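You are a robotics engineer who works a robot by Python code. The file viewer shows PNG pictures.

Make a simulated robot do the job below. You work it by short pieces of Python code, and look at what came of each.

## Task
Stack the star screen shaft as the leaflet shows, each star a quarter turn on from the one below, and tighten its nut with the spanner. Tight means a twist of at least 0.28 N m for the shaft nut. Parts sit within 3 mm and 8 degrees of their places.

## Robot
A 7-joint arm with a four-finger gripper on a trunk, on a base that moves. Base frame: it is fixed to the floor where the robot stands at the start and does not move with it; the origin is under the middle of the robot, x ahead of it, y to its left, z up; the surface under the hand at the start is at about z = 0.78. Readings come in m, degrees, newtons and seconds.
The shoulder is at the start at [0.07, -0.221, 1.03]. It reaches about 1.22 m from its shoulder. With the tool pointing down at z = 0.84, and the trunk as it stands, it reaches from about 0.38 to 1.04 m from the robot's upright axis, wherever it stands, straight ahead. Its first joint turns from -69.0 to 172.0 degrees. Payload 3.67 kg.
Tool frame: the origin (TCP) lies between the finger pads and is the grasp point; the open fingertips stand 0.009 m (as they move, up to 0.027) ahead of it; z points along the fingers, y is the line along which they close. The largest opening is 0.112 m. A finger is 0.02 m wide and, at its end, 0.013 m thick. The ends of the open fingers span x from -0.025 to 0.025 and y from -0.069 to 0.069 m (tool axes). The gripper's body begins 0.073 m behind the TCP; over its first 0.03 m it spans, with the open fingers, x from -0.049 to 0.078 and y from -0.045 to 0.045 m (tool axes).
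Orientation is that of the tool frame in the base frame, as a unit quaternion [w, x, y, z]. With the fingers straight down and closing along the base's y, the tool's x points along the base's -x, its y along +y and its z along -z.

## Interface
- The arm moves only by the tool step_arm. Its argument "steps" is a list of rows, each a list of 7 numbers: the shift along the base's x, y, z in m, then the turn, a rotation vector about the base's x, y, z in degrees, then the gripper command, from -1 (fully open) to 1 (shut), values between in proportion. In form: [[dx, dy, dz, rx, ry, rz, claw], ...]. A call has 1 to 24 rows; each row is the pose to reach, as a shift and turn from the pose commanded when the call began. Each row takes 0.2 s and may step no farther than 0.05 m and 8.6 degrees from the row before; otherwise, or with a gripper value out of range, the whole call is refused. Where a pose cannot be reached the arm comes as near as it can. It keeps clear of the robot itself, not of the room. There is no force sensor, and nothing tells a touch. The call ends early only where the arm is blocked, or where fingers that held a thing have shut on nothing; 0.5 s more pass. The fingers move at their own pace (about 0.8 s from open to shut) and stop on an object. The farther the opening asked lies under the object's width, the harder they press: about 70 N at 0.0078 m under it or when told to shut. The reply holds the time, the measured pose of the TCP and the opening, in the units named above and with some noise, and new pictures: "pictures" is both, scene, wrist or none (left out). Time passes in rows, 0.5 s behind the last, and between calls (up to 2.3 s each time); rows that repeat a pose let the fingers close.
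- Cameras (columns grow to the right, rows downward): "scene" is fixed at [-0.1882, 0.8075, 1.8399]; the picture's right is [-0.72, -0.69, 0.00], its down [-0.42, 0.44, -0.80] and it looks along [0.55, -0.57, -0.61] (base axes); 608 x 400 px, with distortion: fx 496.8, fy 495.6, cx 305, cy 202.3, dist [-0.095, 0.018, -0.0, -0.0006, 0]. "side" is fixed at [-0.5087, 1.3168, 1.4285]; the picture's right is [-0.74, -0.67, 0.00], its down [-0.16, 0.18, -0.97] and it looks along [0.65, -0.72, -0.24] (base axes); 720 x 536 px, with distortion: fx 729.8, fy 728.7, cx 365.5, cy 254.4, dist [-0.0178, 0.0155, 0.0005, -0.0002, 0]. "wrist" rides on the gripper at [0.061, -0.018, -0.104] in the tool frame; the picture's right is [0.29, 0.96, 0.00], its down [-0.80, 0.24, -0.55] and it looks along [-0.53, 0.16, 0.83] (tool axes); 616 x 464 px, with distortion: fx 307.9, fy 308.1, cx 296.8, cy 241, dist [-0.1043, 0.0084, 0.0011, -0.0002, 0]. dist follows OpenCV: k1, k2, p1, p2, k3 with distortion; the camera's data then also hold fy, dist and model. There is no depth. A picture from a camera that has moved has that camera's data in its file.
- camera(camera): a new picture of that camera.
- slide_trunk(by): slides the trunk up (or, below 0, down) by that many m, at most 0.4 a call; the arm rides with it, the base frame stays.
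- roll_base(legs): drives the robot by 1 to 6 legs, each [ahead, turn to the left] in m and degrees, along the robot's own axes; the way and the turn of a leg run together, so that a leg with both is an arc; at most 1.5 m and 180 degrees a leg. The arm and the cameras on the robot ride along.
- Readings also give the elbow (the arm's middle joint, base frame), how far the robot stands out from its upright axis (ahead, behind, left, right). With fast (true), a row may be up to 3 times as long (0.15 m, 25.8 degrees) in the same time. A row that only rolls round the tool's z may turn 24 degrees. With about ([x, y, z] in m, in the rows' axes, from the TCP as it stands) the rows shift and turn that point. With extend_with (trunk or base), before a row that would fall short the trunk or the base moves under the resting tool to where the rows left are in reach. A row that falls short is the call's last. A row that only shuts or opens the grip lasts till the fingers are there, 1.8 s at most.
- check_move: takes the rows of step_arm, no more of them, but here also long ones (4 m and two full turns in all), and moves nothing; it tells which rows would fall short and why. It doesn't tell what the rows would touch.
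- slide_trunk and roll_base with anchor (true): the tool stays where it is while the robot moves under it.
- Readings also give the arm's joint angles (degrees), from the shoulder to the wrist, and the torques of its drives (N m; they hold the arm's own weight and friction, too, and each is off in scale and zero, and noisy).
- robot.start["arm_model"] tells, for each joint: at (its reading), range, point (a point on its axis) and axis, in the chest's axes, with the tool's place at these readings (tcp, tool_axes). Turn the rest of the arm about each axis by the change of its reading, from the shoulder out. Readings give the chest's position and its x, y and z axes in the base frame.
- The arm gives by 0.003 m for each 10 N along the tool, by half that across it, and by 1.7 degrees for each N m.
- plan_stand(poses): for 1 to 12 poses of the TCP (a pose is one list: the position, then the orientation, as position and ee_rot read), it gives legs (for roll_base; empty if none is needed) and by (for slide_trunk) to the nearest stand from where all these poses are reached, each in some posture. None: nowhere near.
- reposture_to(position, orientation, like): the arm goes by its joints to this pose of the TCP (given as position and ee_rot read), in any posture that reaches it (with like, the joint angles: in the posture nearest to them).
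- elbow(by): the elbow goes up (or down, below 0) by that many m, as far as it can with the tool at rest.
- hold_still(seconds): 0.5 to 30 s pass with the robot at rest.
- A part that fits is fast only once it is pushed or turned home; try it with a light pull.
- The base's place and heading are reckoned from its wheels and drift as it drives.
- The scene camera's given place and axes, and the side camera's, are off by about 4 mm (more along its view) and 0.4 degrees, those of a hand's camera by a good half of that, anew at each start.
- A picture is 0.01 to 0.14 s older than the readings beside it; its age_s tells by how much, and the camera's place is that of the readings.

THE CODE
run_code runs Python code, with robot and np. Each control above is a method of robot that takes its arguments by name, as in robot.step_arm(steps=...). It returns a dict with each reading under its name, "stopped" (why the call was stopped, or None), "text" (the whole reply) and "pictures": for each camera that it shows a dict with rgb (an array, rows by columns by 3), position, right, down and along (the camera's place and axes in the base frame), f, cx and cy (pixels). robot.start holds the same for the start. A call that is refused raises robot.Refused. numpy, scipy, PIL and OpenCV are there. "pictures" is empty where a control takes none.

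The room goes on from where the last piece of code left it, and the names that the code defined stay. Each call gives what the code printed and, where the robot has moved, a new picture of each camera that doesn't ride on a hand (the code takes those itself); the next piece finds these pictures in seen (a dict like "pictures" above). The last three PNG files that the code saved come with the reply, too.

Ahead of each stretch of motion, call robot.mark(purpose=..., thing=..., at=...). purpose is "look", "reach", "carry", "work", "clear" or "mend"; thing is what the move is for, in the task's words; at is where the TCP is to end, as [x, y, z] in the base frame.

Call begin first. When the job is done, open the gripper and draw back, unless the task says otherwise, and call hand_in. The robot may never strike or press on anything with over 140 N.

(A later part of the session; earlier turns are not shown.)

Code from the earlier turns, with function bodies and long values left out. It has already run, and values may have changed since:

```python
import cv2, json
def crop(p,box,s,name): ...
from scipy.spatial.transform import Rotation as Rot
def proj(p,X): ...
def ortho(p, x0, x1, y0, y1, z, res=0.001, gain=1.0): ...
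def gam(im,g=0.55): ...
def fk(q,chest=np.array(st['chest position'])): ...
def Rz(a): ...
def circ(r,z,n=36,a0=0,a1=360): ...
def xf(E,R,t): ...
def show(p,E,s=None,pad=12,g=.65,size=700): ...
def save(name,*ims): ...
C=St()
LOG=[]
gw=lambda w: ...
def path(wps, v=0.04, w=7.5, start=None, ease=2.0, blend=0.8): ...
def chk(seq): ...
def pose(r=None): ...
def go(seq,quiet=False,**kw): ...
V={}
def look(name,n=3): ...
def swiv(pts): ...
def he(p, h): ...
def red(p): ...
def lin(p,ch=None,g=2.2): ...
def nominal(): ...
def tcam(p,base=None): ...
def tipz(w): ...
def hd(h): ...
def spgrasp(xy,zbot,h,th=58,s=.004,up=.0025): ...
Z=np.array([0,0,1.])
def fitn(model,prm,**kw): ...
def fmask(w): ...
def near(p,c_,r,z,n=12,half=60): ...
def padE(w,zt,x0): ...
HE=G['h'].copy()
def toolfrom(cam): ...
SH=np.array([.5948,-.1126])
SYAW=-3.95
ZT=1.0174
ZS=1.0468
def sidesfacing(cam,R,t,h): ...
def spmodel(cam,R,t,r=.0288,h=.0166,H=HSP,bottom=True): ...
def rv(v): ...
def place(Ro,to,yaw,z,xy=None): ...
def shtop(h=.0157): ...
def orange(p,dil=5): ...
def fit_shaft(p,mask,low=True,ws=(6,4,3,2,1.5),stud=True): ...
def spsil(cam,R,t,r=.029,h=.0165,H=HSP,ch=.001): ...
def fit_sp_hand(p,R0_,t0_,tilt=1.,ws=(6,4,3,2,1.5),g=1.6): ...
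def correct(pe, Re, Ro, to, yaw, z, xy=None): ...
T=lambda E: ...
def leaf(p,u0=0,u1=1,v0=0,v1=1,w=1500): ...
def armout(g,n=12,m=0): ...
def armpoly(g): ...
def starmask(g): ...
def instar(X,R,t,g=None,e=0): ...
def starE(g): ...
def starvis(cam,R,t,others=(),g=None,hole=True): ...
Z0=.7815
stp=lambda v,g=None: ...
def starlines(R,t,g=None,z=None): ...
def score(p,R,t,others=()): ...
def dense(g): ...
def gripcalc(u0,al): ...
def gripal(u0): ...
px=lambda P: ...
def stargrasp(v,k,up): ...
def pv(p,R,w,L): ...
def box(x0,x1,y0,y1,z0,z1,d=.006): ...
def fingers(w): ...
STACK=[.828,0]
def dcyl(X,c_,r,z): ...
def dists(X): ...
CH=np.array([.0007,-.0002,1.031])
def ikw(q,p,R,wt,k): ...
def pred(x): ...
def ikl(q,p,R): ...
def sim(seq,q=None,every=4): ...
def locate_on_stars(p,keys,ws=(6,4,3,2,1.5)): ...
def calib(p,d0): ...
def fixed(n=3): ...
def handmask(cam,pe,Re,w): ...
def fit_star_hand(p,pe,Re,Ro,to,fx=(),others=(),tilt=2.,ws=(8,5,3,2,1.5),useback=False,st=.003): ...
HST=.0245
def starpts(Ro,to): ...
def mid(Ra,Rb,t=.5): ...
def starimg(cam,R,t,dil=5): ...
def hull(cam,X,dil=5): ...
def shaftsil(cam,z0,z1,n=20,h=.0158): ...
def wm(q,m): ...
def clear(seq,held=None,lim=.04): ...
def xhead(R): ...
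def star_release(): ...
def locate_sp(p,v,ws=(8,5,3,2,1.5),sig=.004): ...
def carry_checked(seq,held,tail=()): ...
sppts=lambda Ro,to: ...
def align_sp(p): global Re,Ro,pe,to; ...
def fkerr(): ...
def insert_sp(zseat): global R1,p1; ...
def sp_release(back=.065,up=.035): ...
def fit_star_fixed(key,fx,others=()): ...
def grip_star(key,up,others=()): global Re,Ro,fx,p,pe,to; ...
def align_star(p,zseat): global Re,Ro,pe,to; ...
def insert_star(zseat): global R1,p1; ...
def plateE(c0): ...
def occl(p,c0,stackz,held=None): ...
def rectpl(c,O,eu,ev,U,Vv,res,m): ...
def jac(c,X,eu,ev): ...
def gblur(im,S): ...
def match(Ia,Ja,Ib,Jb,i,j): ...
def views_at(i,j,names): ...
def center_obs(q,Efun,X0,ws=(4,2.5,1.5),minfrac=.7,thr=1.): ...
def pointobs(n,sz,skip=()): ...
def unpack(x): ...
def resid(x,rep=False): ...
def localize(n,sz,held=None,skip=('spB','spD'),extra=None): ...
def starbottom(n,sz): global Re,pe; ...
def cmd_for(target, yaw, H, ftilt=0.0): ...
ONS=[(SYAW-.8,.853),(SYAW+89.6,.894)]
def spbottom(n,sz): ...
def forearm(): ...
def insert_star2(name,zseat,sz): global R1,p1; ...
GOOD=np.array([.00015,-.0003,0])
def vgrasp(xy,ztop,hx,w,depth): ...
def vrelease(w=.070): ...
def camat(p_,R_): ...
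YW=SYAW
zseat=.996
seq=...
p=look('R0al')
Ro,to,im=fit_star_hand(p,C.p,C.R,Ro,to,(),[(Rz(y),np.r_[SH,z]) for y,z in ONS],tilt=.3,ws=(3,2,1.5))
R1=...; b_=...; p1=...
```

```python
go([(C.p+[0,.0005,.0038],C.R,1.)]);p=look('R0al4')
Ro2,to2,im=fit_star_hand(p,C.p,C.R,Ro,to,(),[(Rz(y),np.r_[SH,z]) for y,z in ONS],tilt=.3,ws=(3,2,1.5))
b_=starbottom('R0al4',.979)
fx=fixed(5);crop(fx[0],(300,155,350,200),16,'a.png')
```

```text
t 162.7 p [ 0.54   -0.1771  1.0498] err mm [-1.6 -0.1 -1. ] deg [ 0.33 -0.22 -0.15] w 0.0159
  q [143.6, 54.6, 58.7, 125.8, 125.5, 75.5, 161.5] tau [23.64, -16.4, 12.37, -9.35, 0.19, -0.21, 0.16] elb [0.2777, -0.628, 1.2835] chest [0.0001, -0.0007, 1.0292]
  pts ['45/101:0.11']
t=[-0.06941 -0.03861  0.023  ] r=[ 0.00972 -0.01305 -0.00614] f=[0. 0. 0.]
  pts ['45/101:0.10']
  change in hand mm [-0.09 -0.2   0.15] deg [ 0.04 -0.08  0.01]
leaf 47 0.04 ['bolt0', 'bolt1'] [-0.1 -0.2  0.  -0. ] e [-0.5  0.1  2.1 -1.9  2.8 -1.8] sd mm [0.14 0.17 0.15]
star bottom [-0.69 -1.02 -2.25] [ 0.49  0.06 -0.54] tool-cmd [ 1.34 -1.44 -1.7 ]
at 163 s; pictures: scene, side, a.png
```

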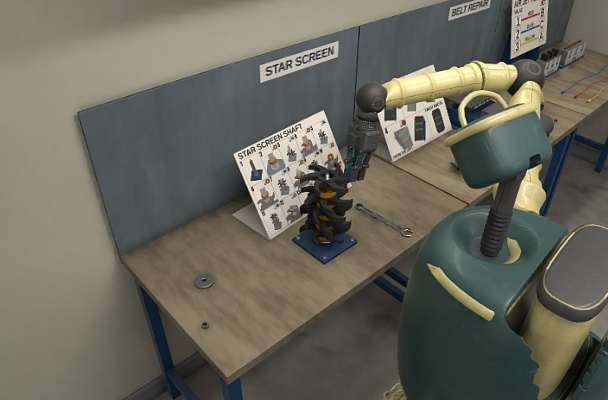

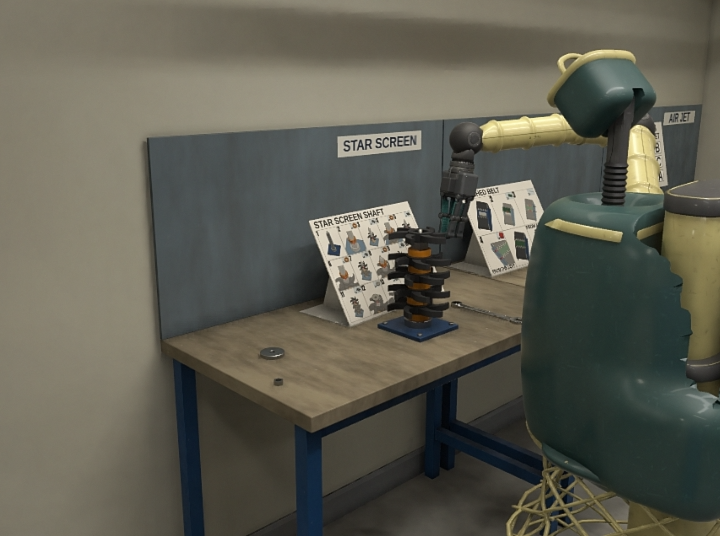

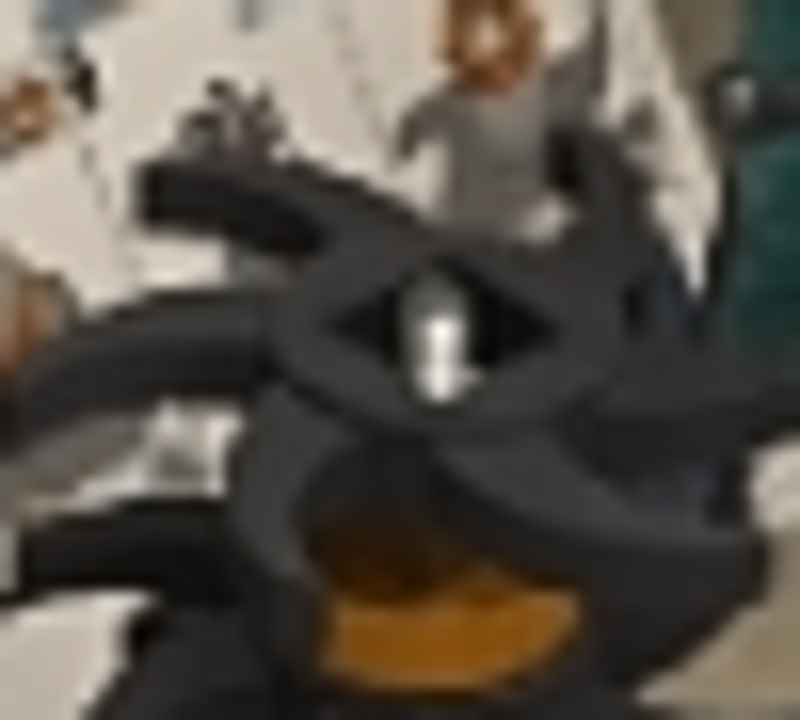

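```python
go([(C.p+[.0003,.0006,.0015],C.R,1.)]);p=look('R0al5');b_=starbottom('R0al5',.979)
G2=np.array([0,-.0001,0])
def finish():
    p1,R1=cmd_for(np.r_[SH,ZT]+G2,YW-.3,HST);print((p1-C.p)*1e3)
    go([(p1-.002*Z,R1,1.),(p1-.004*Z,R1,1.),(p1-.006*Z,R1,1.)]);look('R0in');b_=starbottom('R0in',.979)
    if b_[2]<-.0045:
        pb=C.p-(ZT+b_[2]-zseat+.001)*Z
        go(path([(pb,None,None,.008)]));look('R0dn');b_=starbottom('R0dn',.979);print(ZT+b_[2])
if np.linalg.norm((b_-G2)[:2])<.0006: finish()
```

```text
t 163.1 p [ 0.5412 -0.1787  1.0505] err mm [-0.7 -2.3 -1.8] deg [ 0.18 -0.06  0.02] w 0.0159
  q [143.7, 54.5, 58.7, 125.6, 125.7, 75.8, 161.4] tau [23.27, -18.09, 12.77, -10.37, 0.17, -0.71, 0.18] elb [0.276, -0.6263, 1.2831] chest [0.0001, -0.0009, 1.0293]
leaf 47 0.044 ['bolt0', 'bolt1'] [-0.1 -0.1  0.  -0.1] e [-0.3 -0.5  1.3 -1.1  1.6 -2.1] sd mm [0.14 0.17 0.15]
star bottom [-0.85 -1.53 -1.5 ] [ 0.29  0.27 -0.48] tool-cmd [ 1.07 -2.48 -2.03]
at 163 s; pictures: scene, side
```

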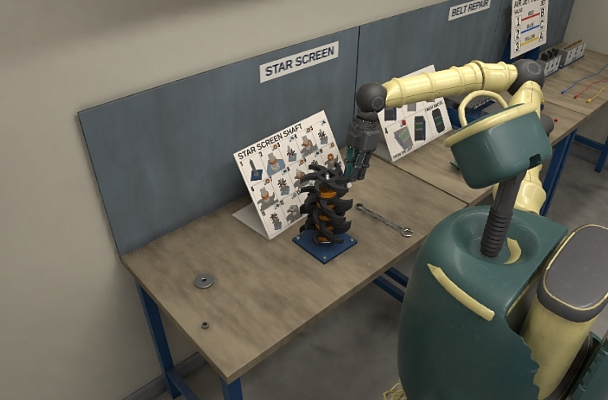

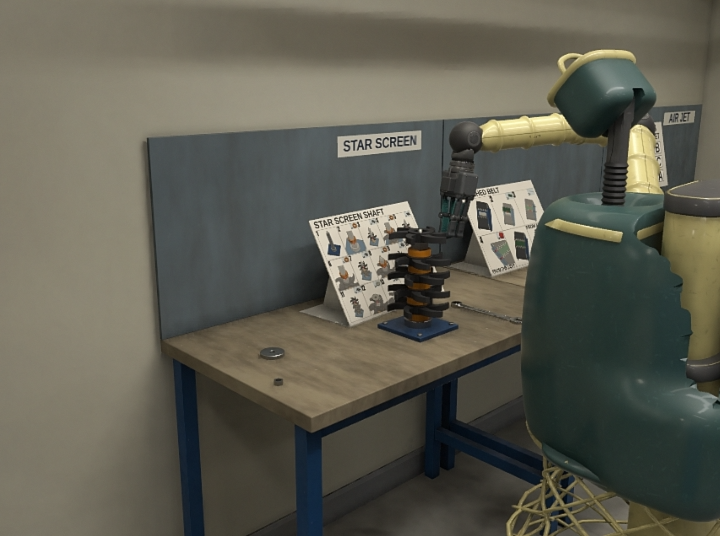

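```python
for r,p_,R_,g_ in LOG[-6:]:
    q=np.array(r['joint angles']);f=fk(q,CH)
    print(r['clock'],(p_*1e3).round(2),'fk-cmd',((f[0]-p_)*1e3).round(2),Rot.from_matrix(f[1]@R_.T).as_rotvec(degrees=True).round(2),'chest',((np.array(r['chest position'])-CH)*1e3).round(1),r['chest axes'][2],r['robot x, y, heading'],q,(ikl(q,p_,R_)-q).round(2))
p=look('R0al5b');b_=starbottom('R0al5b',.979)
r=robot.camera(camera='wrist');print(r['text'])
```

```text
159.8 [ 542.31 -175.13 1053.57] fk-cmd [0.5  0.01 1.57] [ 0.01  0.11 -0.22] chest [ 0.5 -0.4 -0.2] [0.0002, -0.0005, 1.0] [-0.0018, 0.0036, 0.2] [144.2  53.9  58.2 125.4 126.1  75.6 161.8] [-0.06  0.08 -0.03  0.19 -0.2  -0.14 -0.11]
160.7 [ 542.22 -175.98 1052.01] fk-cmd [0.82 1.83 1.88] [-0.06  0.03  0.09] chest [-0.6 -0.9 -1.7] [0.0002, -0.0007, 1.0] [-0.0018, 0.0036, 0.2] [143.4  54.   59.  125.4 125.8  75.9 161.2] [ 0.01  0.31 -0.14  0.24 -0.22 -0.07  0.06]
161.4 [ 542.09 -177.25 1052.13] fk-cmd [1.67 1.66 1.55] [-0.06  0.11  0.14] chest [-0.6 -0.8 -1.7] [0.0002, -0.0005, 1.0] [-0.0018, 0.0036, 0.2] [143.4  54.1  58.9 125.3 125.8  76.  161.1] [ 0.1   0.35 -0.12  0.36 -0.24 -0.1   0.19]
162.2 [ 541.63 -177.47 1046.97] fk-cmd [1.41 0.67 3.52] [ 0.89 -0.46  0.15] chest [-0.8 -0.6 -1.7] [0.0, -0.0003, 1.0] [-0.0018, 0.0036, 0.2] [143.4  54.9  58.7 125.9 125.3  75.  161.1] [-0.01 -0.36 -0.31  0.14 -0.15  0.44  0.38]
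162.7 [ 541.63 -176.97 1050.77] fk-cmd [0.4  0.21 1.35] [ 0.36 -0.2  -0.13] chest [-0.6 -0.5 -1.8] [0.0001, -0.0002, 1.0] [-0.0018, 0.0036, 0.2] [143.6  54.6  58.7 125.8 125.5  75.5 161.5] [-0.05 -0.16 -0.09  0.01 -0.02  0.21 -0.06]
163.1 [ 541.93 -176.37 1052.27] fk-cmd [ 0.38 -0.93  1.41] [ 0.2  -0.06 -0.14] chest [-0.6 -0.7 -1.7] [0.0002, -0.0004, 1.0] [-0.0018, 0.0036, 0.2] [143.7  54.5  58.7 125.6 125.7  75.8 161.4] [-0.08 -0.18 -0.03  0.08 -0.07 -0.03  0.02]
leaf 47 0.044 ['bolt0', 'bolt1'] [-0.1 -0.1 -0.  -0.1] e [-0.3 -0.5  1.3 -1.1  1.6 -2.1] sd mm [0.14 0.17 0.15]
star bottom [-0.85 -1.54 -1.5 ] [ 0.29  0.27 -0.48] tool-cmd [ 1.07 -2.48 -2.03]
taken
at 163 s; pictures: none, as the robot has not moved
```

```python
pc=C.p+[.0002,.0004,0]
go([(C.p+[.0008,.0014,.0002],C.R,1.)]);p=look('R0al6');b_=starbottom('R0al6',.979)
q=np.array(C.last['joint angles']);print((ikl(q,C.p,C.R)-q).round(2))
```

```text
t 163.7 p [ 0.5426 -0.1752  1.0522] err mm [-0.1 -0.2 -0.3] deg [ 0.11  0.04 -0.13] w 0.0159
  q [143.7, 54.2, 58.8, 125.5, 125.8, 75.8, 161.5] tau [23.67, -18.43, 12.94, -10.96, 0.27, -0.9, -0.03] elb [0.2792, -0.627, 1.2832] chest [0.0002, -0.0008, 1.0293]
leaf 49 0.044 ['bolt0', 'bolt1'] [-0.  -0.  -0.1 -0.1] e [ 0.  -0.5 -0.7 -1.2  1.2 -0.9] sd mm [0.14 0.17 0.15]
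star bottom [ 0.08 -0.41  0.02] [ 0.17  0.26 -0.65] tool-cmd [ 1.   -2.54 -0.59]
[-0.16 -0.08 -0.08  0.07 -0.13 -0.12 -0.03]
at 164 s; pictures: scene, side
```

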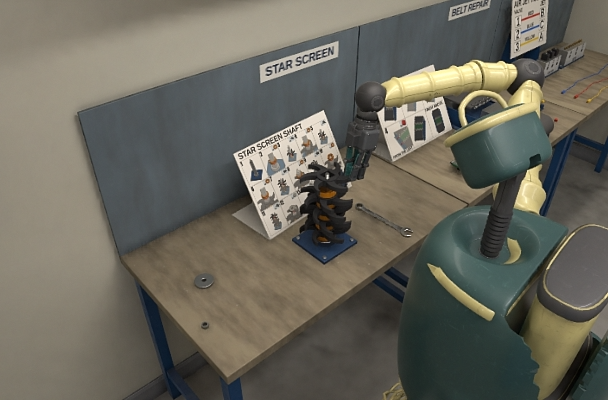

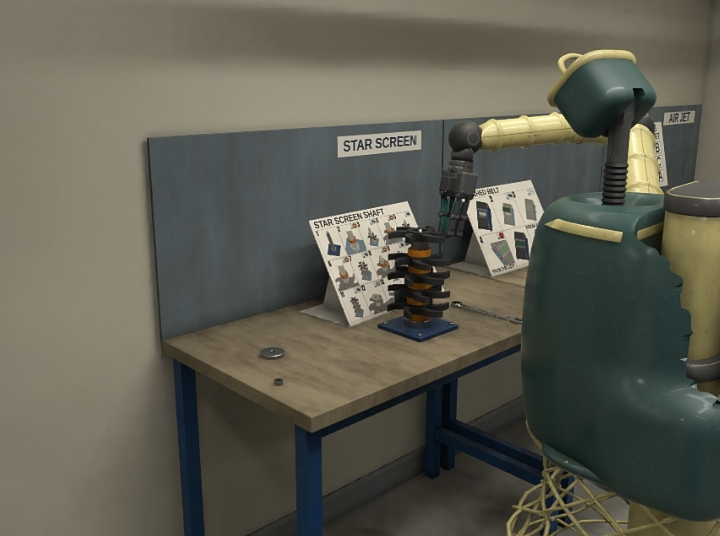

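```python
p1=np.r_[pc[:2]+[.0001,.0002],C.p[2]];R1=C.R
go([(p1-.0015*Z,R1,1.),(p1-.0035*Z,R1,1.),(p1-.006*Z,R1,1.)]);look('R0in2');b_=starbottom('R0in2',.979)
if b_[2]<-.0045:
    pb=C.p-(ZT+b_[2]-zseat+.001)*Z
    go(path([(pb,None,None,.008)]));look('R0dn');b_=starbottom('R0dn',.979);print(ZT+b_[2])
```

```text
t 164.7 p [ 0.5434 -0.1753  1.046 ] err mm [ 1.2  0.5 -0.5] deg [ 0.2   0.12 -0.13] w 0.0159
  q [143.4, 54.1, 58.5, 125.7, 125.4, 75.2, 161.6] tau [23.58, -16.69, 13.0, -10.69, 0.17, -0.96, 0.09] elb [0.2814, -0.6234, 1.2864] chest [0.0, -0.001, 1.0292]
leaf 47 0.041 [] [] e [-0.4 -1.1 -0.5  0.1  1.2  0.5] sd mm [0.14 0.19 0.16]
star bottom [ 0.69  0.46 -6.09] [ 0.24  0.32 -0.57] tool-cmd [ 2.25 -0.98 -0.71]
t 166.0 p [ 0.5423 -0.1751  1.0302] err mm [0.1 0.7 0. ] deg [ 0.02 -0.01 -0.3 ] w 0.0159
  q [142.7, 54.2, 57.5, 126.8, 124.0, 73.8, 162.2] tau [23.43, -17.15, 13.58, -10.03, 0.37, -0.8, -0.14] elb [0.2833, -0.6232, 1.2818] chest [0.0001, -0.001, 1.0293]
leaf 37 0.038 ['bolt0', 'bolt1'] [ 0.1  0.2 -0.1 -0.1] e [ 0.1 -0.4  1.2  0.3  2.8  0. ] sd mm [0.15 0.19 0.16]
star bottom [  0.37   0.89 -21.76] [ 0.19  0.25 -0.7 ] tool-cmd [ 1.73 -0.4  -0.09]
0.9956356140597988
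at 166 s; pictures: scene, side
```

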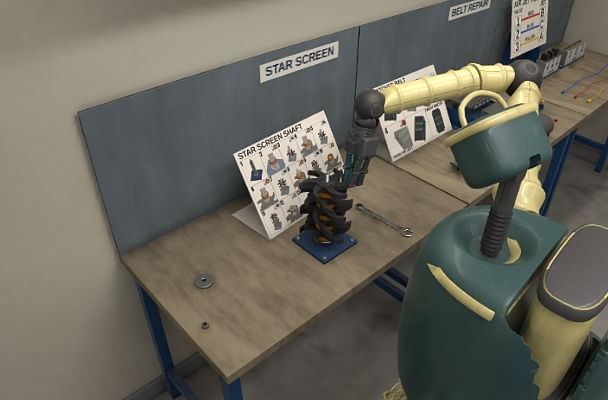

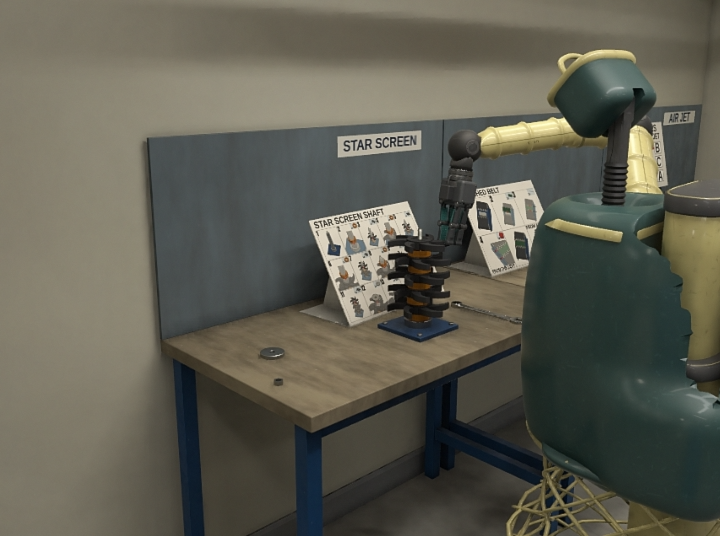

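```python
ONS.append((SYAW,1.020));STACK[:]=[1.020,1]
def inview(X,margin=15):
    out=[]
    for n,p_ in V.items():
        c_=he(p_,HE);d_=X-c_['position']
        if d_@c_['along']/np.linalg.norm(d_)<.55: continue
        u=proj(c_,X)
        if margin<u[0]<616-margin and margin<u[1]<464-margin and not fmask(p_['w'])[int(u[1]),int(u[0])]: out.append((n,u.round(0),round(float(np.linalg.norm(d_)),3)))
    return out
WP=np.array([.729,.266,Z0+.006]);NP=np.array([.595,.365,Z0+.01])
iw=inview(WP);inn=inview(NP);print(iw);print(inn)
fx=fixed(5)
def tile(X,lst,half,res):
    ims=[]
    for n,c_ in lst:
        im=gam(ortho(c_,X[0]-half,X[0]+half,X[1]-half,X[1]+half,X[2],res),.7).copy();cv2.putText(im,n,(3,14),0,.5,(255,0,0));ims.append(im[:int(2*half/res)-1,:int(2*half/res)-1])
    while len(ims)%4: ims.append(ims[0]*0)
    return np.vstack([np.hstack(ims[i:i+4]) for i in range(0,len(ims),4)])
save('a.png',tile(WP,[('scene',fx[0]),('side',fx[1])]+[(n,he(V[n],HE)) for n,u,d_ in sorted(iw,key=lambda t:t[2])[:10]],.045,.00027))
save('b.png',tile(NP,[('scene',fx[0]),('side',fx[1])]+[(n,he(V[n],HE)) for n,u,d_ in sorted(inn,key=lambda t:t[2])[:6]],.025,.00015))
```

```text
[('start', array([425., 175.]), 0.724), ('L1pre', array([ 38., 226.]), 0.333), ('L1g', array([ 24., 246.]), 0.327), ('L1lift', array([ 33., 172.]), 0.352), ('L0pre', array([ 71., 298.]), 0.355), ('L0g', array([ 53., 321.]), 0.343), ('L0al', array([ 93., 240.]), 0.648), ('L0blk', array([ 96., 237.]), 0.644), ('L0in', array([ 93., 236.]), 0.644), ('L0al2', array([ 91., 240.]), 0.647), ('L0in2', array([ 93., 244.]), 0.642), ('L0dn', array([ 46., 311.]), 0.578), ('Cal', array([104., 271.]), 0.58), ('Cdn', array([ 77., 305.]), 0.534), ('R1al', array([ 90., 241.]), 0.646), ('R1in', array([ 87., 245.]), 0.639), ('R1dn',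 array([ 69., 267.]), 0.61)]
[('start', array([496., 132.]), 0.757), ('L1in', array([252., 331.]), 0.712), ('R0al', array([257., 325.]), 0.718), ('R0al2', array([253., 325.]), 0.716), ('R0al3', array([254., 325.]), 0.717), ('R0in', array([255., 322.]), 0.716), ('R0al4', array([255., 325.]), 0.72), ('R0al5', array([254., 325.]), 0.72), ('R0al5b', array([254., 325.]), 0.72), ('R0al6', array([255., 325.]), 0.717), ('R0in2', array([254., 326.]), 0.714), ('R0dn', array([255., 333.]), 0.707)]
at 166 s; pictures: a.png, b.png
```

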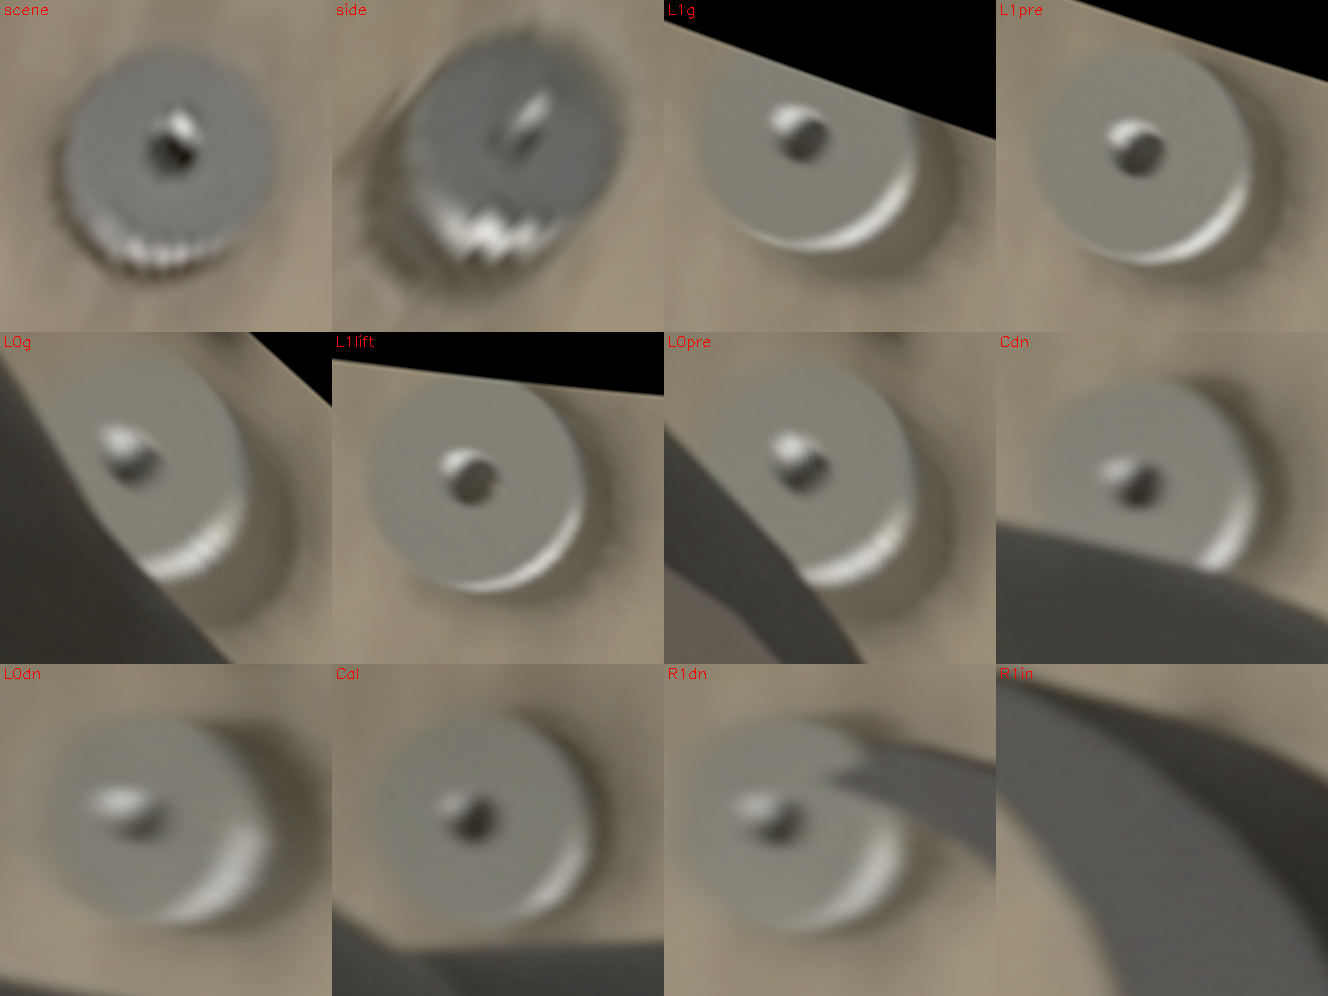

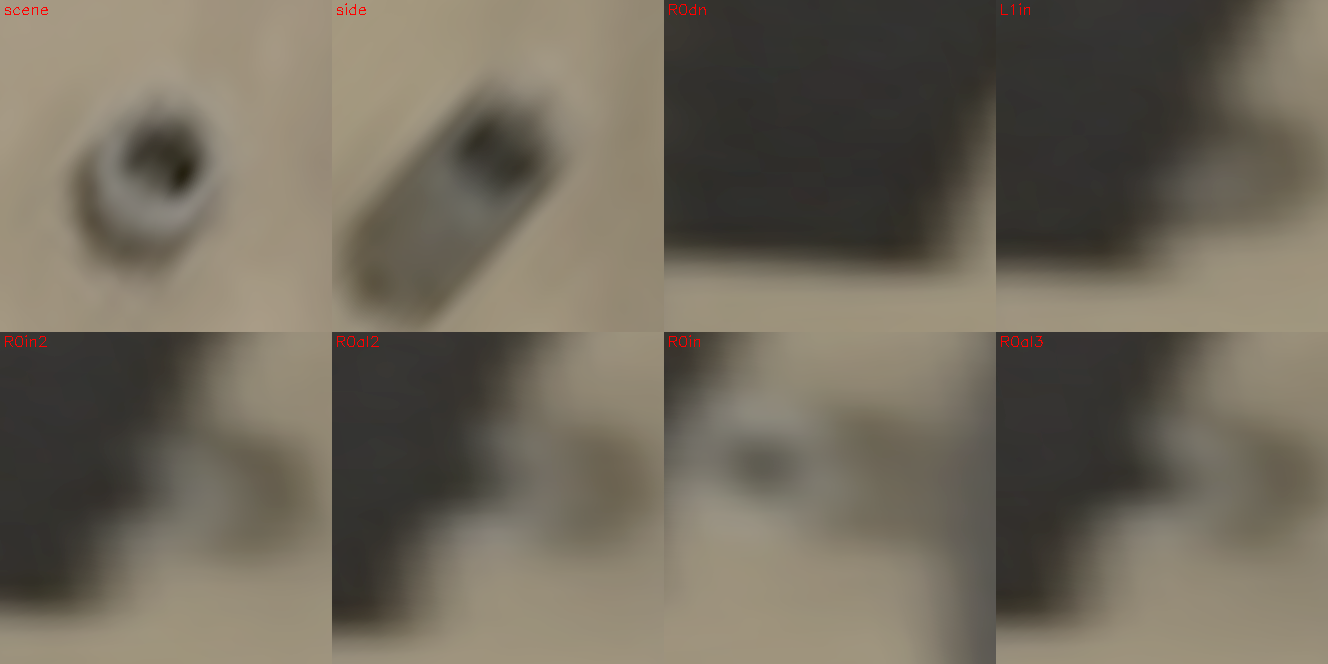

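```python
def dstack(X):
    X=np.atleast_2d(X);r_=np.linalg.norm(X[:,:2]-SH,axis=1)
    return np.minimum(np.hypot(np.maximum(r_-.082,0),np.maximum(X[:,2]-1.018,0)),np.hypot(r_,np.maximum(X[:,2]-ZS,0))).min()
def sim2(seq,q=None,every=4):
    q=np.array(C.last['joint angles']) if q is None else q;dm=9
    for i,(p_,R_,g_) in enumerate(seq):
        q=ikl(q,p_,R_);pts=fk(q,CH)[2]; f=pts[3]+(pts[5]-pts[3])*np.linspace(0,1,30)[:,None]
        dm=min(dm,dstack(f))
        if i%every==every-1 or i==len(seq)-1: print(i,p_.round(3),q.round(0),'elb',pts[3].round(2),'sw %.0f'%swiv(pts),'d_stack %.3f'%dm);dm=9
    return q
WP=np.array([.7315,.268,Z0+.008])
s,w0=star_release()
pg,Rg=vgrasp(WP[:2],Z0+.0015,0,.057,0);pre=pg+.03*Z
seq=s+path(w0+[(C.p+[.003,-.005,.075],mid(C.R,Rg,.08),gw(.035)),([.62,-.0,1.11],mid(C.R,Rg,.4),gw(.05)),([.70,.2,.99],mid(C.R,Rg,.8),gw(.07)),(pre+.04*Z,Rg,gw(.072)),(pre,Rg,gw(.072),.02)],start=s[-1])
q=sim2(seq+[(pg,Rg,0)]);clear(seq);chk(seq)
pp,Rp=vgrasp(SH,ZS+.004,100,.057,0)
seq2=path([(pg+.05*Z,None,None,.03),([.68,.12,1.05],mid(Rg,Rp,.55),None),(pp+.025*Z+[.01,.03,0],Rp,None),(pp,Rp,None,.012)],start=(pg,Rg,0));q=sim2(seq2,q)
pn,Rn=vgrasp(NP[:2],Z0+.002,200,.019,0)
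seq3=path([(pp+.02*Z,None,None,.03),([.6,.1,1.07],mid(Rp,Rn,.45),None),(pn+.07*Z,Rn,None),(pn,Rn,None,.012)],start=(pp,Rp,0));q=sim2(seq3,q)
pp2,Rp2=vgrasp(SH,ZS+.004,215,.019,0)
seq4=path([(pn+.05*Z,None,None,.03),([.6,.1,1.07],mid(Rn,Rp2,.55),None),(pp2+.025*Z+[.0,.03,0],Rp2,None),(pp2,Rp2,None,.012)],start=(pn,Rn,0));q=sim2(seq4,q)
```

```text
3 [ 0.543 -0.183  1.083] [145.  54.  60. 123. 128.  79. 156.] elb [ 0.27 -0.63  1.29] sw 73 d_stack 0.233
7 [ 0.597 -0.056  1.108] [137.  38.  68. 112. 131.  79. 135.] elb [ 0.38 -0.51  1.34] sw 65 d_stack 0.280
11 [0.652 0.079 1.063] [127.  22.  72. 100. 127.  79. 114.] elb [ 0.47 -0.38  1.32] sw 62 d_stack 0.251
15 [0.702 0.203 0.981] [118.   7.  74.  86. 120.  79.  91.] elb [ 0.54 -0.25  1.26] sw 63 d_stack 0.196
19 [0.732 0.268 0.862] [109.  -2.  71.  78. 113.  76.  74.] elb [ 0.57 -0.17  1.19] sw 64 d_stack 0.122
22 [0.732 0.268 0.808] [106.  -2.  69.  78. 111.  73.  74.] elb [ 0.57 -0.17  1.16] sw 63 d_stack 0.092
22 {('fing', 'shaft'): (0.0243, 0), ('fing', 'stack'): (0.0, 0), ('fing', 'table'): (0.0339, 21)}
22 every row is in reach
3 [0.721 0.237 0.898] [111.   3.  73.  83. 113.  78.  63.] elb [ 0.56 -0.21  1.2 ] sw 65 d_stack 0.098
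7 [0.693 0.157 1.003] [115.  13.  80.  91. 114.  86.  34.] elb [ 0.54 -0.3   1.24] sw 70 d_stack 0.149
11 [0.653 0.047 1.069] [117.  25.  86. 101. 115.  93.   5.] elb [ 0.5  -0.41  1.25] sw 77 d_stack 0.204
15 [ 0.606 -0.081  1.098] [117.  40.  92. 112. 117.  99. -25.] elb [ 0.45 -0.53  1.22] sw 84 d_stack 0.235
19 [ 0.595 -0.113  1.076] [116.  44.  91. 115. 115.  99. -26.] elb [ 0.43 -0.56  1.21] sw 86 d_stack 0.246
3 [ 0.597 -0.027  1.086] [115.  35.  94. 111. 116.  99. -39.] elb [ 0.48 -0.49  1.22] sw 84 d_stack 0.242
7 [0.6   0.109 1.062] [110.  20.  96. 104. 112.  97. -60.] elb [ 0.54 -0.36  1.21] sw 83 d_stack 0.201
11 [0.597 0.235 0.974] [104.   7.  94.  97. 104.  93. -81.] elb [ 0.58 -0.24  1.16] sw 83 d_stack 0.122
15 [0.595 0.355 0.885] [  98.   -7.   90.   86.   98.   90. -106.] elb [ 0.58 -0.13  1.1 ] sw 84 d_stack 0.058
19 [0.595 0.365 0.835] [  95.   -8.   88.   85.   95.   87. -108.] elb [ 0.58 -0.12  1.08] sw 84 d_stack 0.033
22 [0.595 0.365 0.81 ] [  94.   -8.   86.   85.   94.   86. -107.] elb [ 0.58 -0.12  1.06] sw 84 d_stack 0.021
3 [0.596 0.319 0.896] [  98.   -3.   91.   90.   98.   91. -109.] elb [ 0.58 -0.16  1.11] sw 85 d_stack 0.026
7 [0.598 0.196 0.994] [ 103.   11.   97.  100.  104.   96. -114.] elb [ 0.57 -0.28  1.15] sw 86 d_stack 0.078
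11 [0.599 0.067 1.076] [ 107.   24.  102.  106.  110.  103. -123.] elb [ 0.54 -0.4   1.18] sw 90 d_stack 0.147
15 [ 0.595 -0.079  1.099] [ 106.   39.  105.  113.  113.  108. -135.] elb [ 0.48 -0.52  1.16] sw 95 d_stack 0.212
19 [ 0.595 -0.113  1.078] [ 105.   43.  105.  115.  111.  107. -138.] elb [ 0.46 -0.55  1.14] sw 96 d_stack 0.239
at 166 s; pictures: scene, side
```

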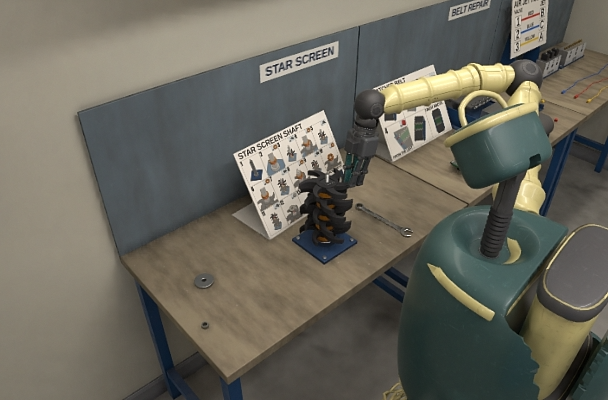

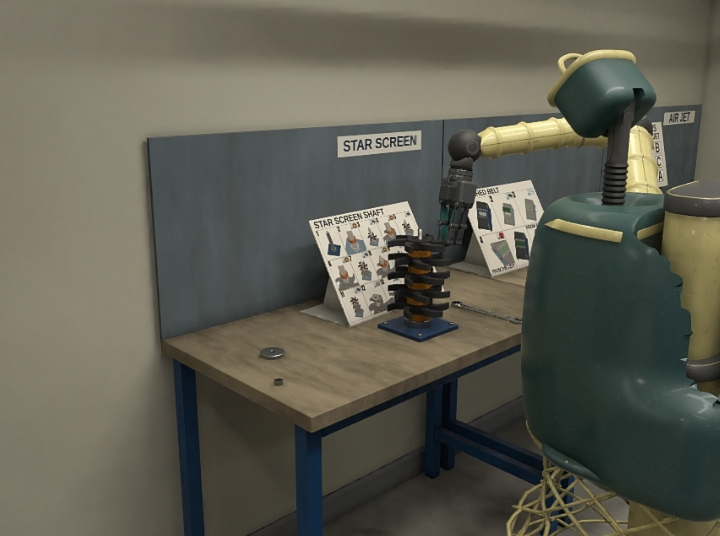

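```python
CH0=CH.copy()
for up in (.12,.2):
    CH[:]=CH0+up*Z;print('up',up)
    st0=(C.p+up*Z,C.R,gw(.027))
    seq=path([([.63,.02,1.10],mid(C.R,Rg,.4),gw(.05)),([.70,.2,.99],mid(C.R,Rg,.8),gw(.07)),(pre+.04*Z,Rg,gw(.072)),(pre,Rg,gw(.072),.02)],start=st0)
    q=sim2(seq+[(pg,Rg,0)],every=50);q=sim2(seq2,q,50);q=sim2(seq3,q,50);q=sim2(seq4,q,50)
CH[:]=CH0
```

```text
up 0.12
19 [0.732 0.268 0.808] [ 98.  -4.  64.  76. 105.  67.  75.] elb [ 0.58 -0.15  1.21] sw 64 d_stack 0.131
19 [ 0.595 -0.113  1.076] [113.  45.  81. 121. 108.  88. -26.] elb [ 0.43 -0.57  1.3 ] sw 80 d_stack 0.138
22 [0.595 0.365 0.81 ] [  90.   -9.   77.   83.   91.   77. -108.] elb [ 0.58 -0.1   1.14] sw 80 d_stack 0.093
19 [ 0.595 -0.113  1.078] [ 105.   46.   91.  121.  105.   94. -139.] elb [ 0.45 -0.57  1.25] sw 87 d_stack 0.098
up 0.2
19 [0.732 0.268 0.808] [ 93.  -5.  61.  73. 102.  63.  75.] elb [ 0.59 -0.14  1.24] sw 64 d_stack 0.151
19 [ 0.595 -0.113  1.076] [112.  45.  73. 123. 102.  80. -25.] elb [ 0.44 -0.56  1.37] sw 76 d_stack 0.158
22 [0.595 0.365 0.81 ] [  86.  -11.   71.   80.   90.   71. -108.] elb [ 0.57 -0.09  1.19] sw 77 d_stack 0.142
19 [ 0.595 -0.113  1.078] [ 106.   46.   80.  123.  100.   85. -139.] elb [ 0.45 -0.57  1.33] sw 81 d_stack 0.148
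at 166 s; pictures: none, as the robot has not moved
```

```python
robot.mark(purpose='clear',thing='fifth star',at=[float(a) for a in C.p+.11*Z])
go(s)
def trunk(by):
    r=robot.slide_trunk(by=by);C.last=r;C.p=C.p+by*Z;CH[2]+=by
    print(r['clock'],r['stopped'],r['chest position'],CH,'err',((pose()[0]-C.p)*1e3).round(1),'fkerr',(fkerr()*1e3).round(1),r['joint angles']);assert not r['stopped']
trunk(.11)
pg,Rg=vgrasp(WP[:2],Z0+.0015,0,.057,0);pre=pg+.03*Z-[.002,0,.001]
seq=path([([.63,.02,1.11],mid(C.R,Rg,.4),gw(.05)),([.70,.2,.99],mid(C.R,Rg,.8),gw(.07)),(pre+.04*Z,Rg,gw(.072)),(pre,Rg,gw(.072),.02)])
clear(seq);chk(seq+[(pg,Rg,0)])
robot.mark(purpose='reach',thing='washer',at=[float(a) for a in pg])
go(seq)
def fa():
    pts=fk(np.array(C.last['joint angles']),np.array(C.last['chest position']))[2];return dstack(pts[3]+(pts[5]-pts[3])*np.linspace(0,1,30)[:,None]),swiv(pts)
print(fa())
p=look('Wpre');save('b.png',cv2.resize(gam(p['rgb'],.7),None,fx=2,fy=2,interpolation=cv2.INTER_CUBIC))
```

```text
t 166.6 p [ 0.5426 -0.1737  1.0313] err mm [0.4 2.1 1.1] deg [ 0.02 -0.01 -0.3 ] w 0.0272
  q [142.6, 54.1, 57.5, 126.7, 124.1, 73.7, 162.2] tau [22.59, -18.62, 13.34, -9.8, 0.05, -0.84, 0.17] elb [0.2867, -0.6263, 1.2804] chest [0.0, -0.0011, 1.0293]
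168.4 None [0.0006, -0.0002, 1.1403] [ 0.0007 -0.0002  1.141 ] err [0.7 0.6 0.3] fkerr [0.8 1.5 0. ] [142.2, 54.4, 57.9, 126.8, 123.8, 73.9, 162.3]
19 {('fing', 'table'): (0.0329, 18)}
20 every row is in reach
t 172.6 p [0.7299 0.2701 0.8372] err mm [ 0.4  2.1 -0.1] deg [ 0.23 -0.11  0.11] w 0.0707
  q [100.8, -3.2, 66.0, 77.3, 107.0, 68.8, 75.1] tau [43.04, 5.36, 14.1, -7.08, -0.05, -0.52, 0.15] elb [0.5803, -0.1579, 1.2209] chest [0.0007, -0.0011, 1.1398]
(np.float64(0.1485631851618954), np.float64(63.77564469356332))
at 173 s; pictures: scene, side, b.png
```

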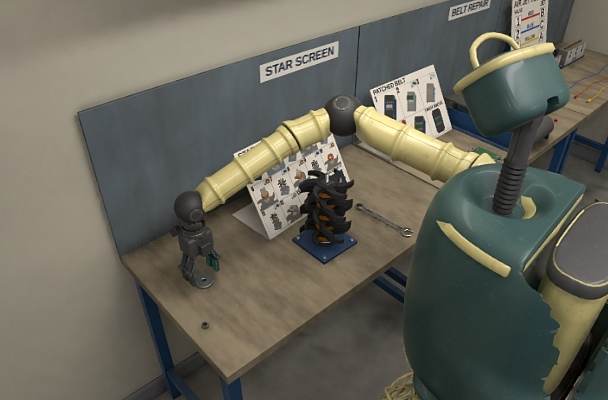

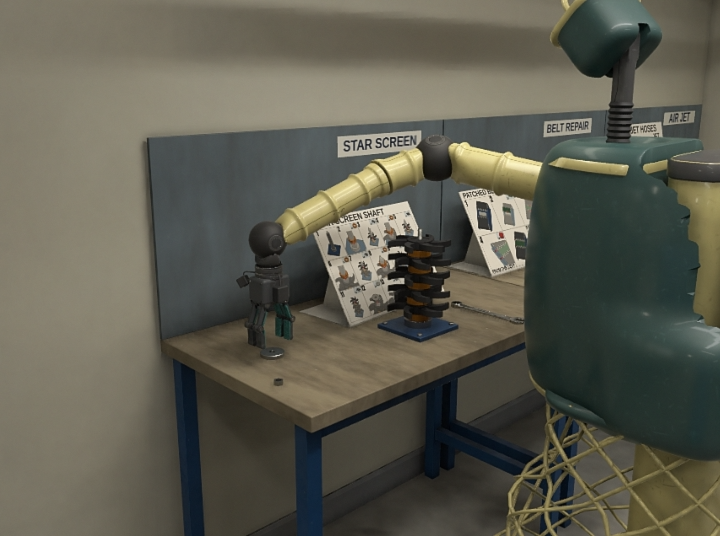

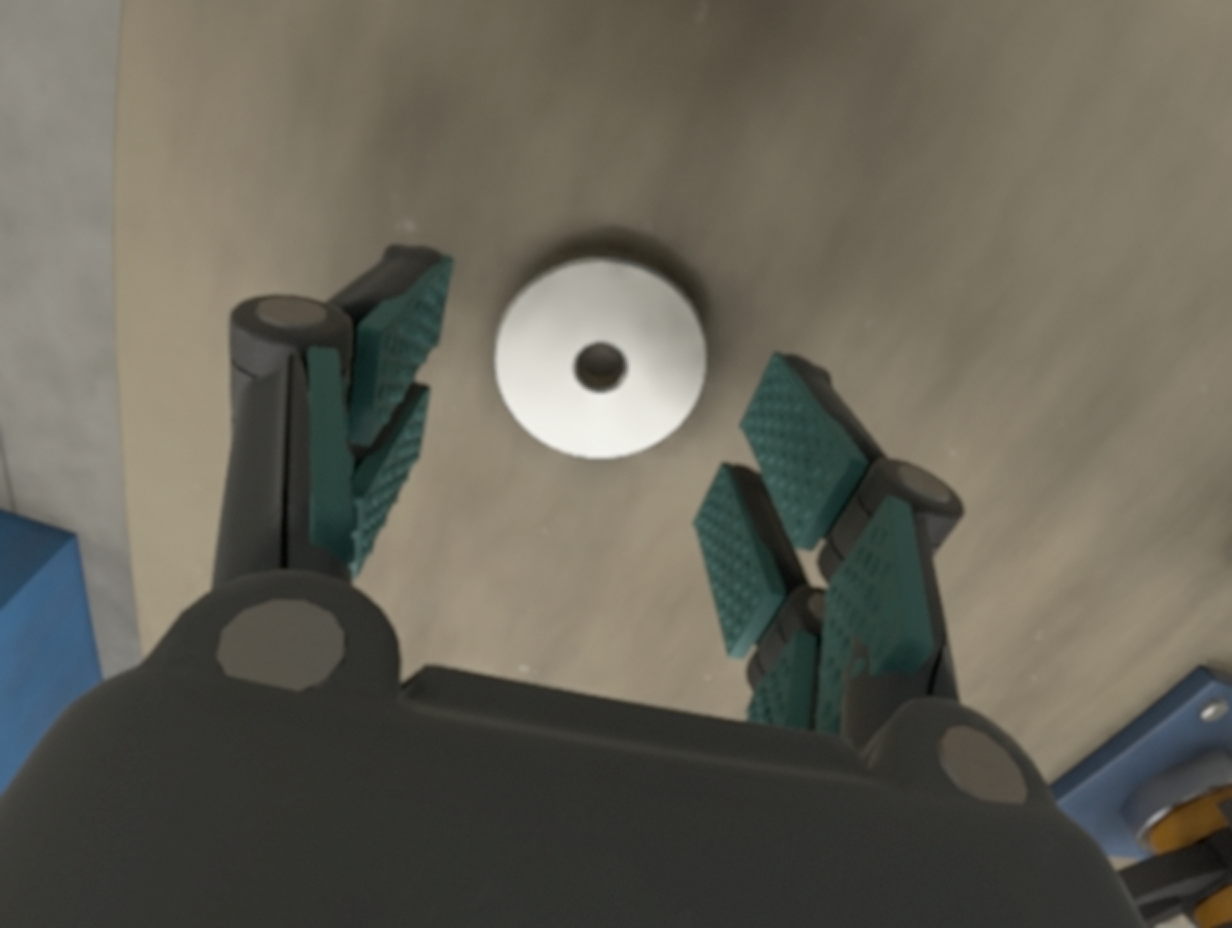

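```python
q=he(lin(p,None,2.0),HE)
for z in (Z0+.006,Z0+.008):
    mod=lambda o:[(q,xf(np.vstack([circ(o['ro'],0,48),circ(o['ri'],0,20)]),np.eye(3),np.r_[o['t'],z]))]
    o=fitn(mod,dict(t=(WP[:2],.004),ro=(.0285,.002),ri=(.007,.001)),ws=(8,5,3,2,1.5),thr=1.)
pe,Re=toolfrom(he(p,HE));print((pe-C.p)*1e3,fkerr()*1e3)
fx=fixed(5)
save('a.png',show(he(p,HE),mod(o)[0][1]))
crop(fx[1],(235,295,305,395),10,'b.png');crop(fx[0],(175,240,235,340),10,'c.png')
```

```text
t=[0.73027 0.2673 ] ro=0.02867 ri=0.00767
  pts ['68/68:0.05']
t=[0.73109 0.26756] ro=0.02831 ri=0.00757
  pts ['68/68:0.05']
[3.57585866 3.01430148 1.65277478] [2.69436325 0.63380333 1.49731633]
at 173 s; pictures: a.png, b.png, c.png
```

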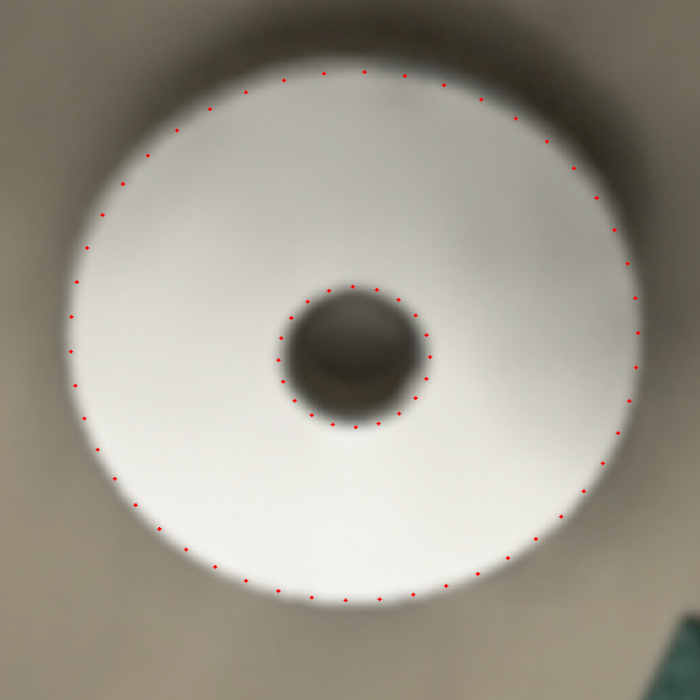

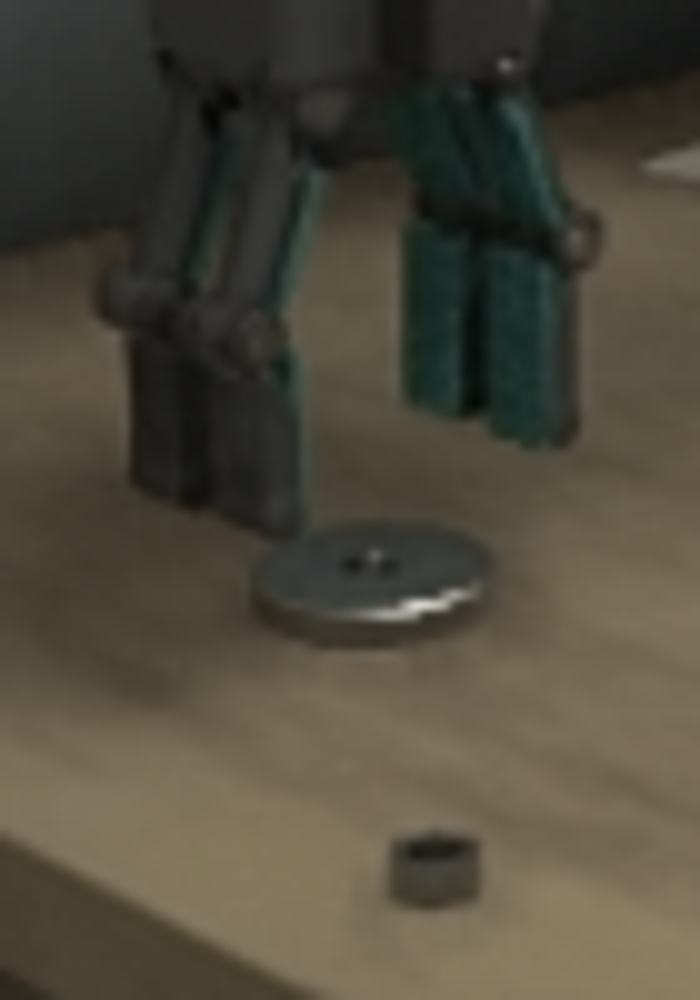

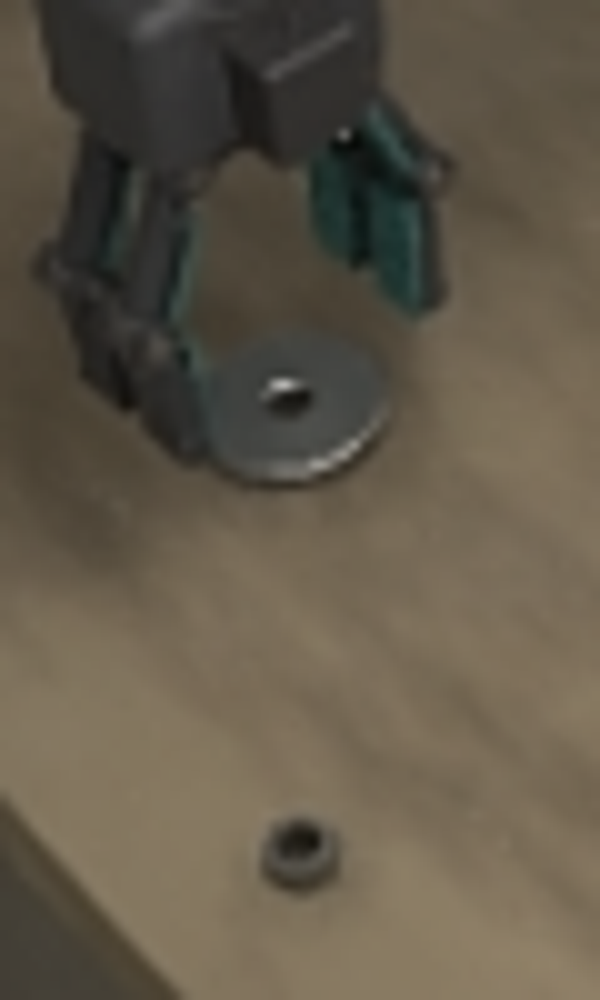

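```python
off=pe-C.p;tW=np.array([.73146,.26768,Z0+.0089]);HWS=.008
pg,Rg=vgrasp(tW[:2],tW[2],0,.057,.0066);pq=pg-off;print(pq)
go(path([(pq+.014*Z,Rg,gw(.070),.015),(pq,Rg,gw(.068),.01)])+[(pq,Rg,gw(.050))]);print(fkerr()*1e3,fa())
p=look('Wg')
def fit_w_hand(p,R0_,t0_,tilt=.5,ws=(8,5,3,2,1.5),ro=.02815,ri=.00753):
    q=tcam(lin(p,None,2.0));q['mask']=fmask(p['w'])
    mod=lambda o:[(q,xf(np.vstack([circ(ro,0,64),circ(o['ri'],0,24)]),R0_@rv(np.r_[o['r'],0]),o['t']))]
    o=fitn(mod,dict(t=(t0_,.003),r=([0,0],tilt),ri=(ri,.0003)),ws=ws,thr=1.)
    return R0_@rv(np.r_[o['r'],0]),o['t'],show(q,mod(o)[0][1])
Ro,to,im=fit_w_hand(p,Rg.T,Rg.T@(tW-pg));save('a.png',im)
fx=fixed(5);crop(fx[1],(235,305,305,375),10,'b.png')
```

```text
[0.72788414 0.2646657  0.80749564]
t 174.5 p [0.7293 0.2671 0.8088] err mm [1.4 2.4 1.3] deg [ 0.23 -0.11  0.11] w 0.0562
  q [99.1, -3.4, 64.7, 77.4, 105.7, 67.1, 75.5] tau [44.49, 2.82, 15.01, -5.47, 0.14, -0.26, 0.07] elb [0.5831, -0.1564, 1.208] chest [0.0006, -0.0011, 1.1398]
[0.71029357 1.68028543 1.18612991] (np.float64(0.1283072383614235), np.float64(63.69231747850007))
t=[ 0.00044 -0.00004  0.01906] r=[-0.04421  0.03803] ri=0.00755
  pts ['67/88:0.05']
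at 175 s; pictures: scene, side, a.png, b.png
```

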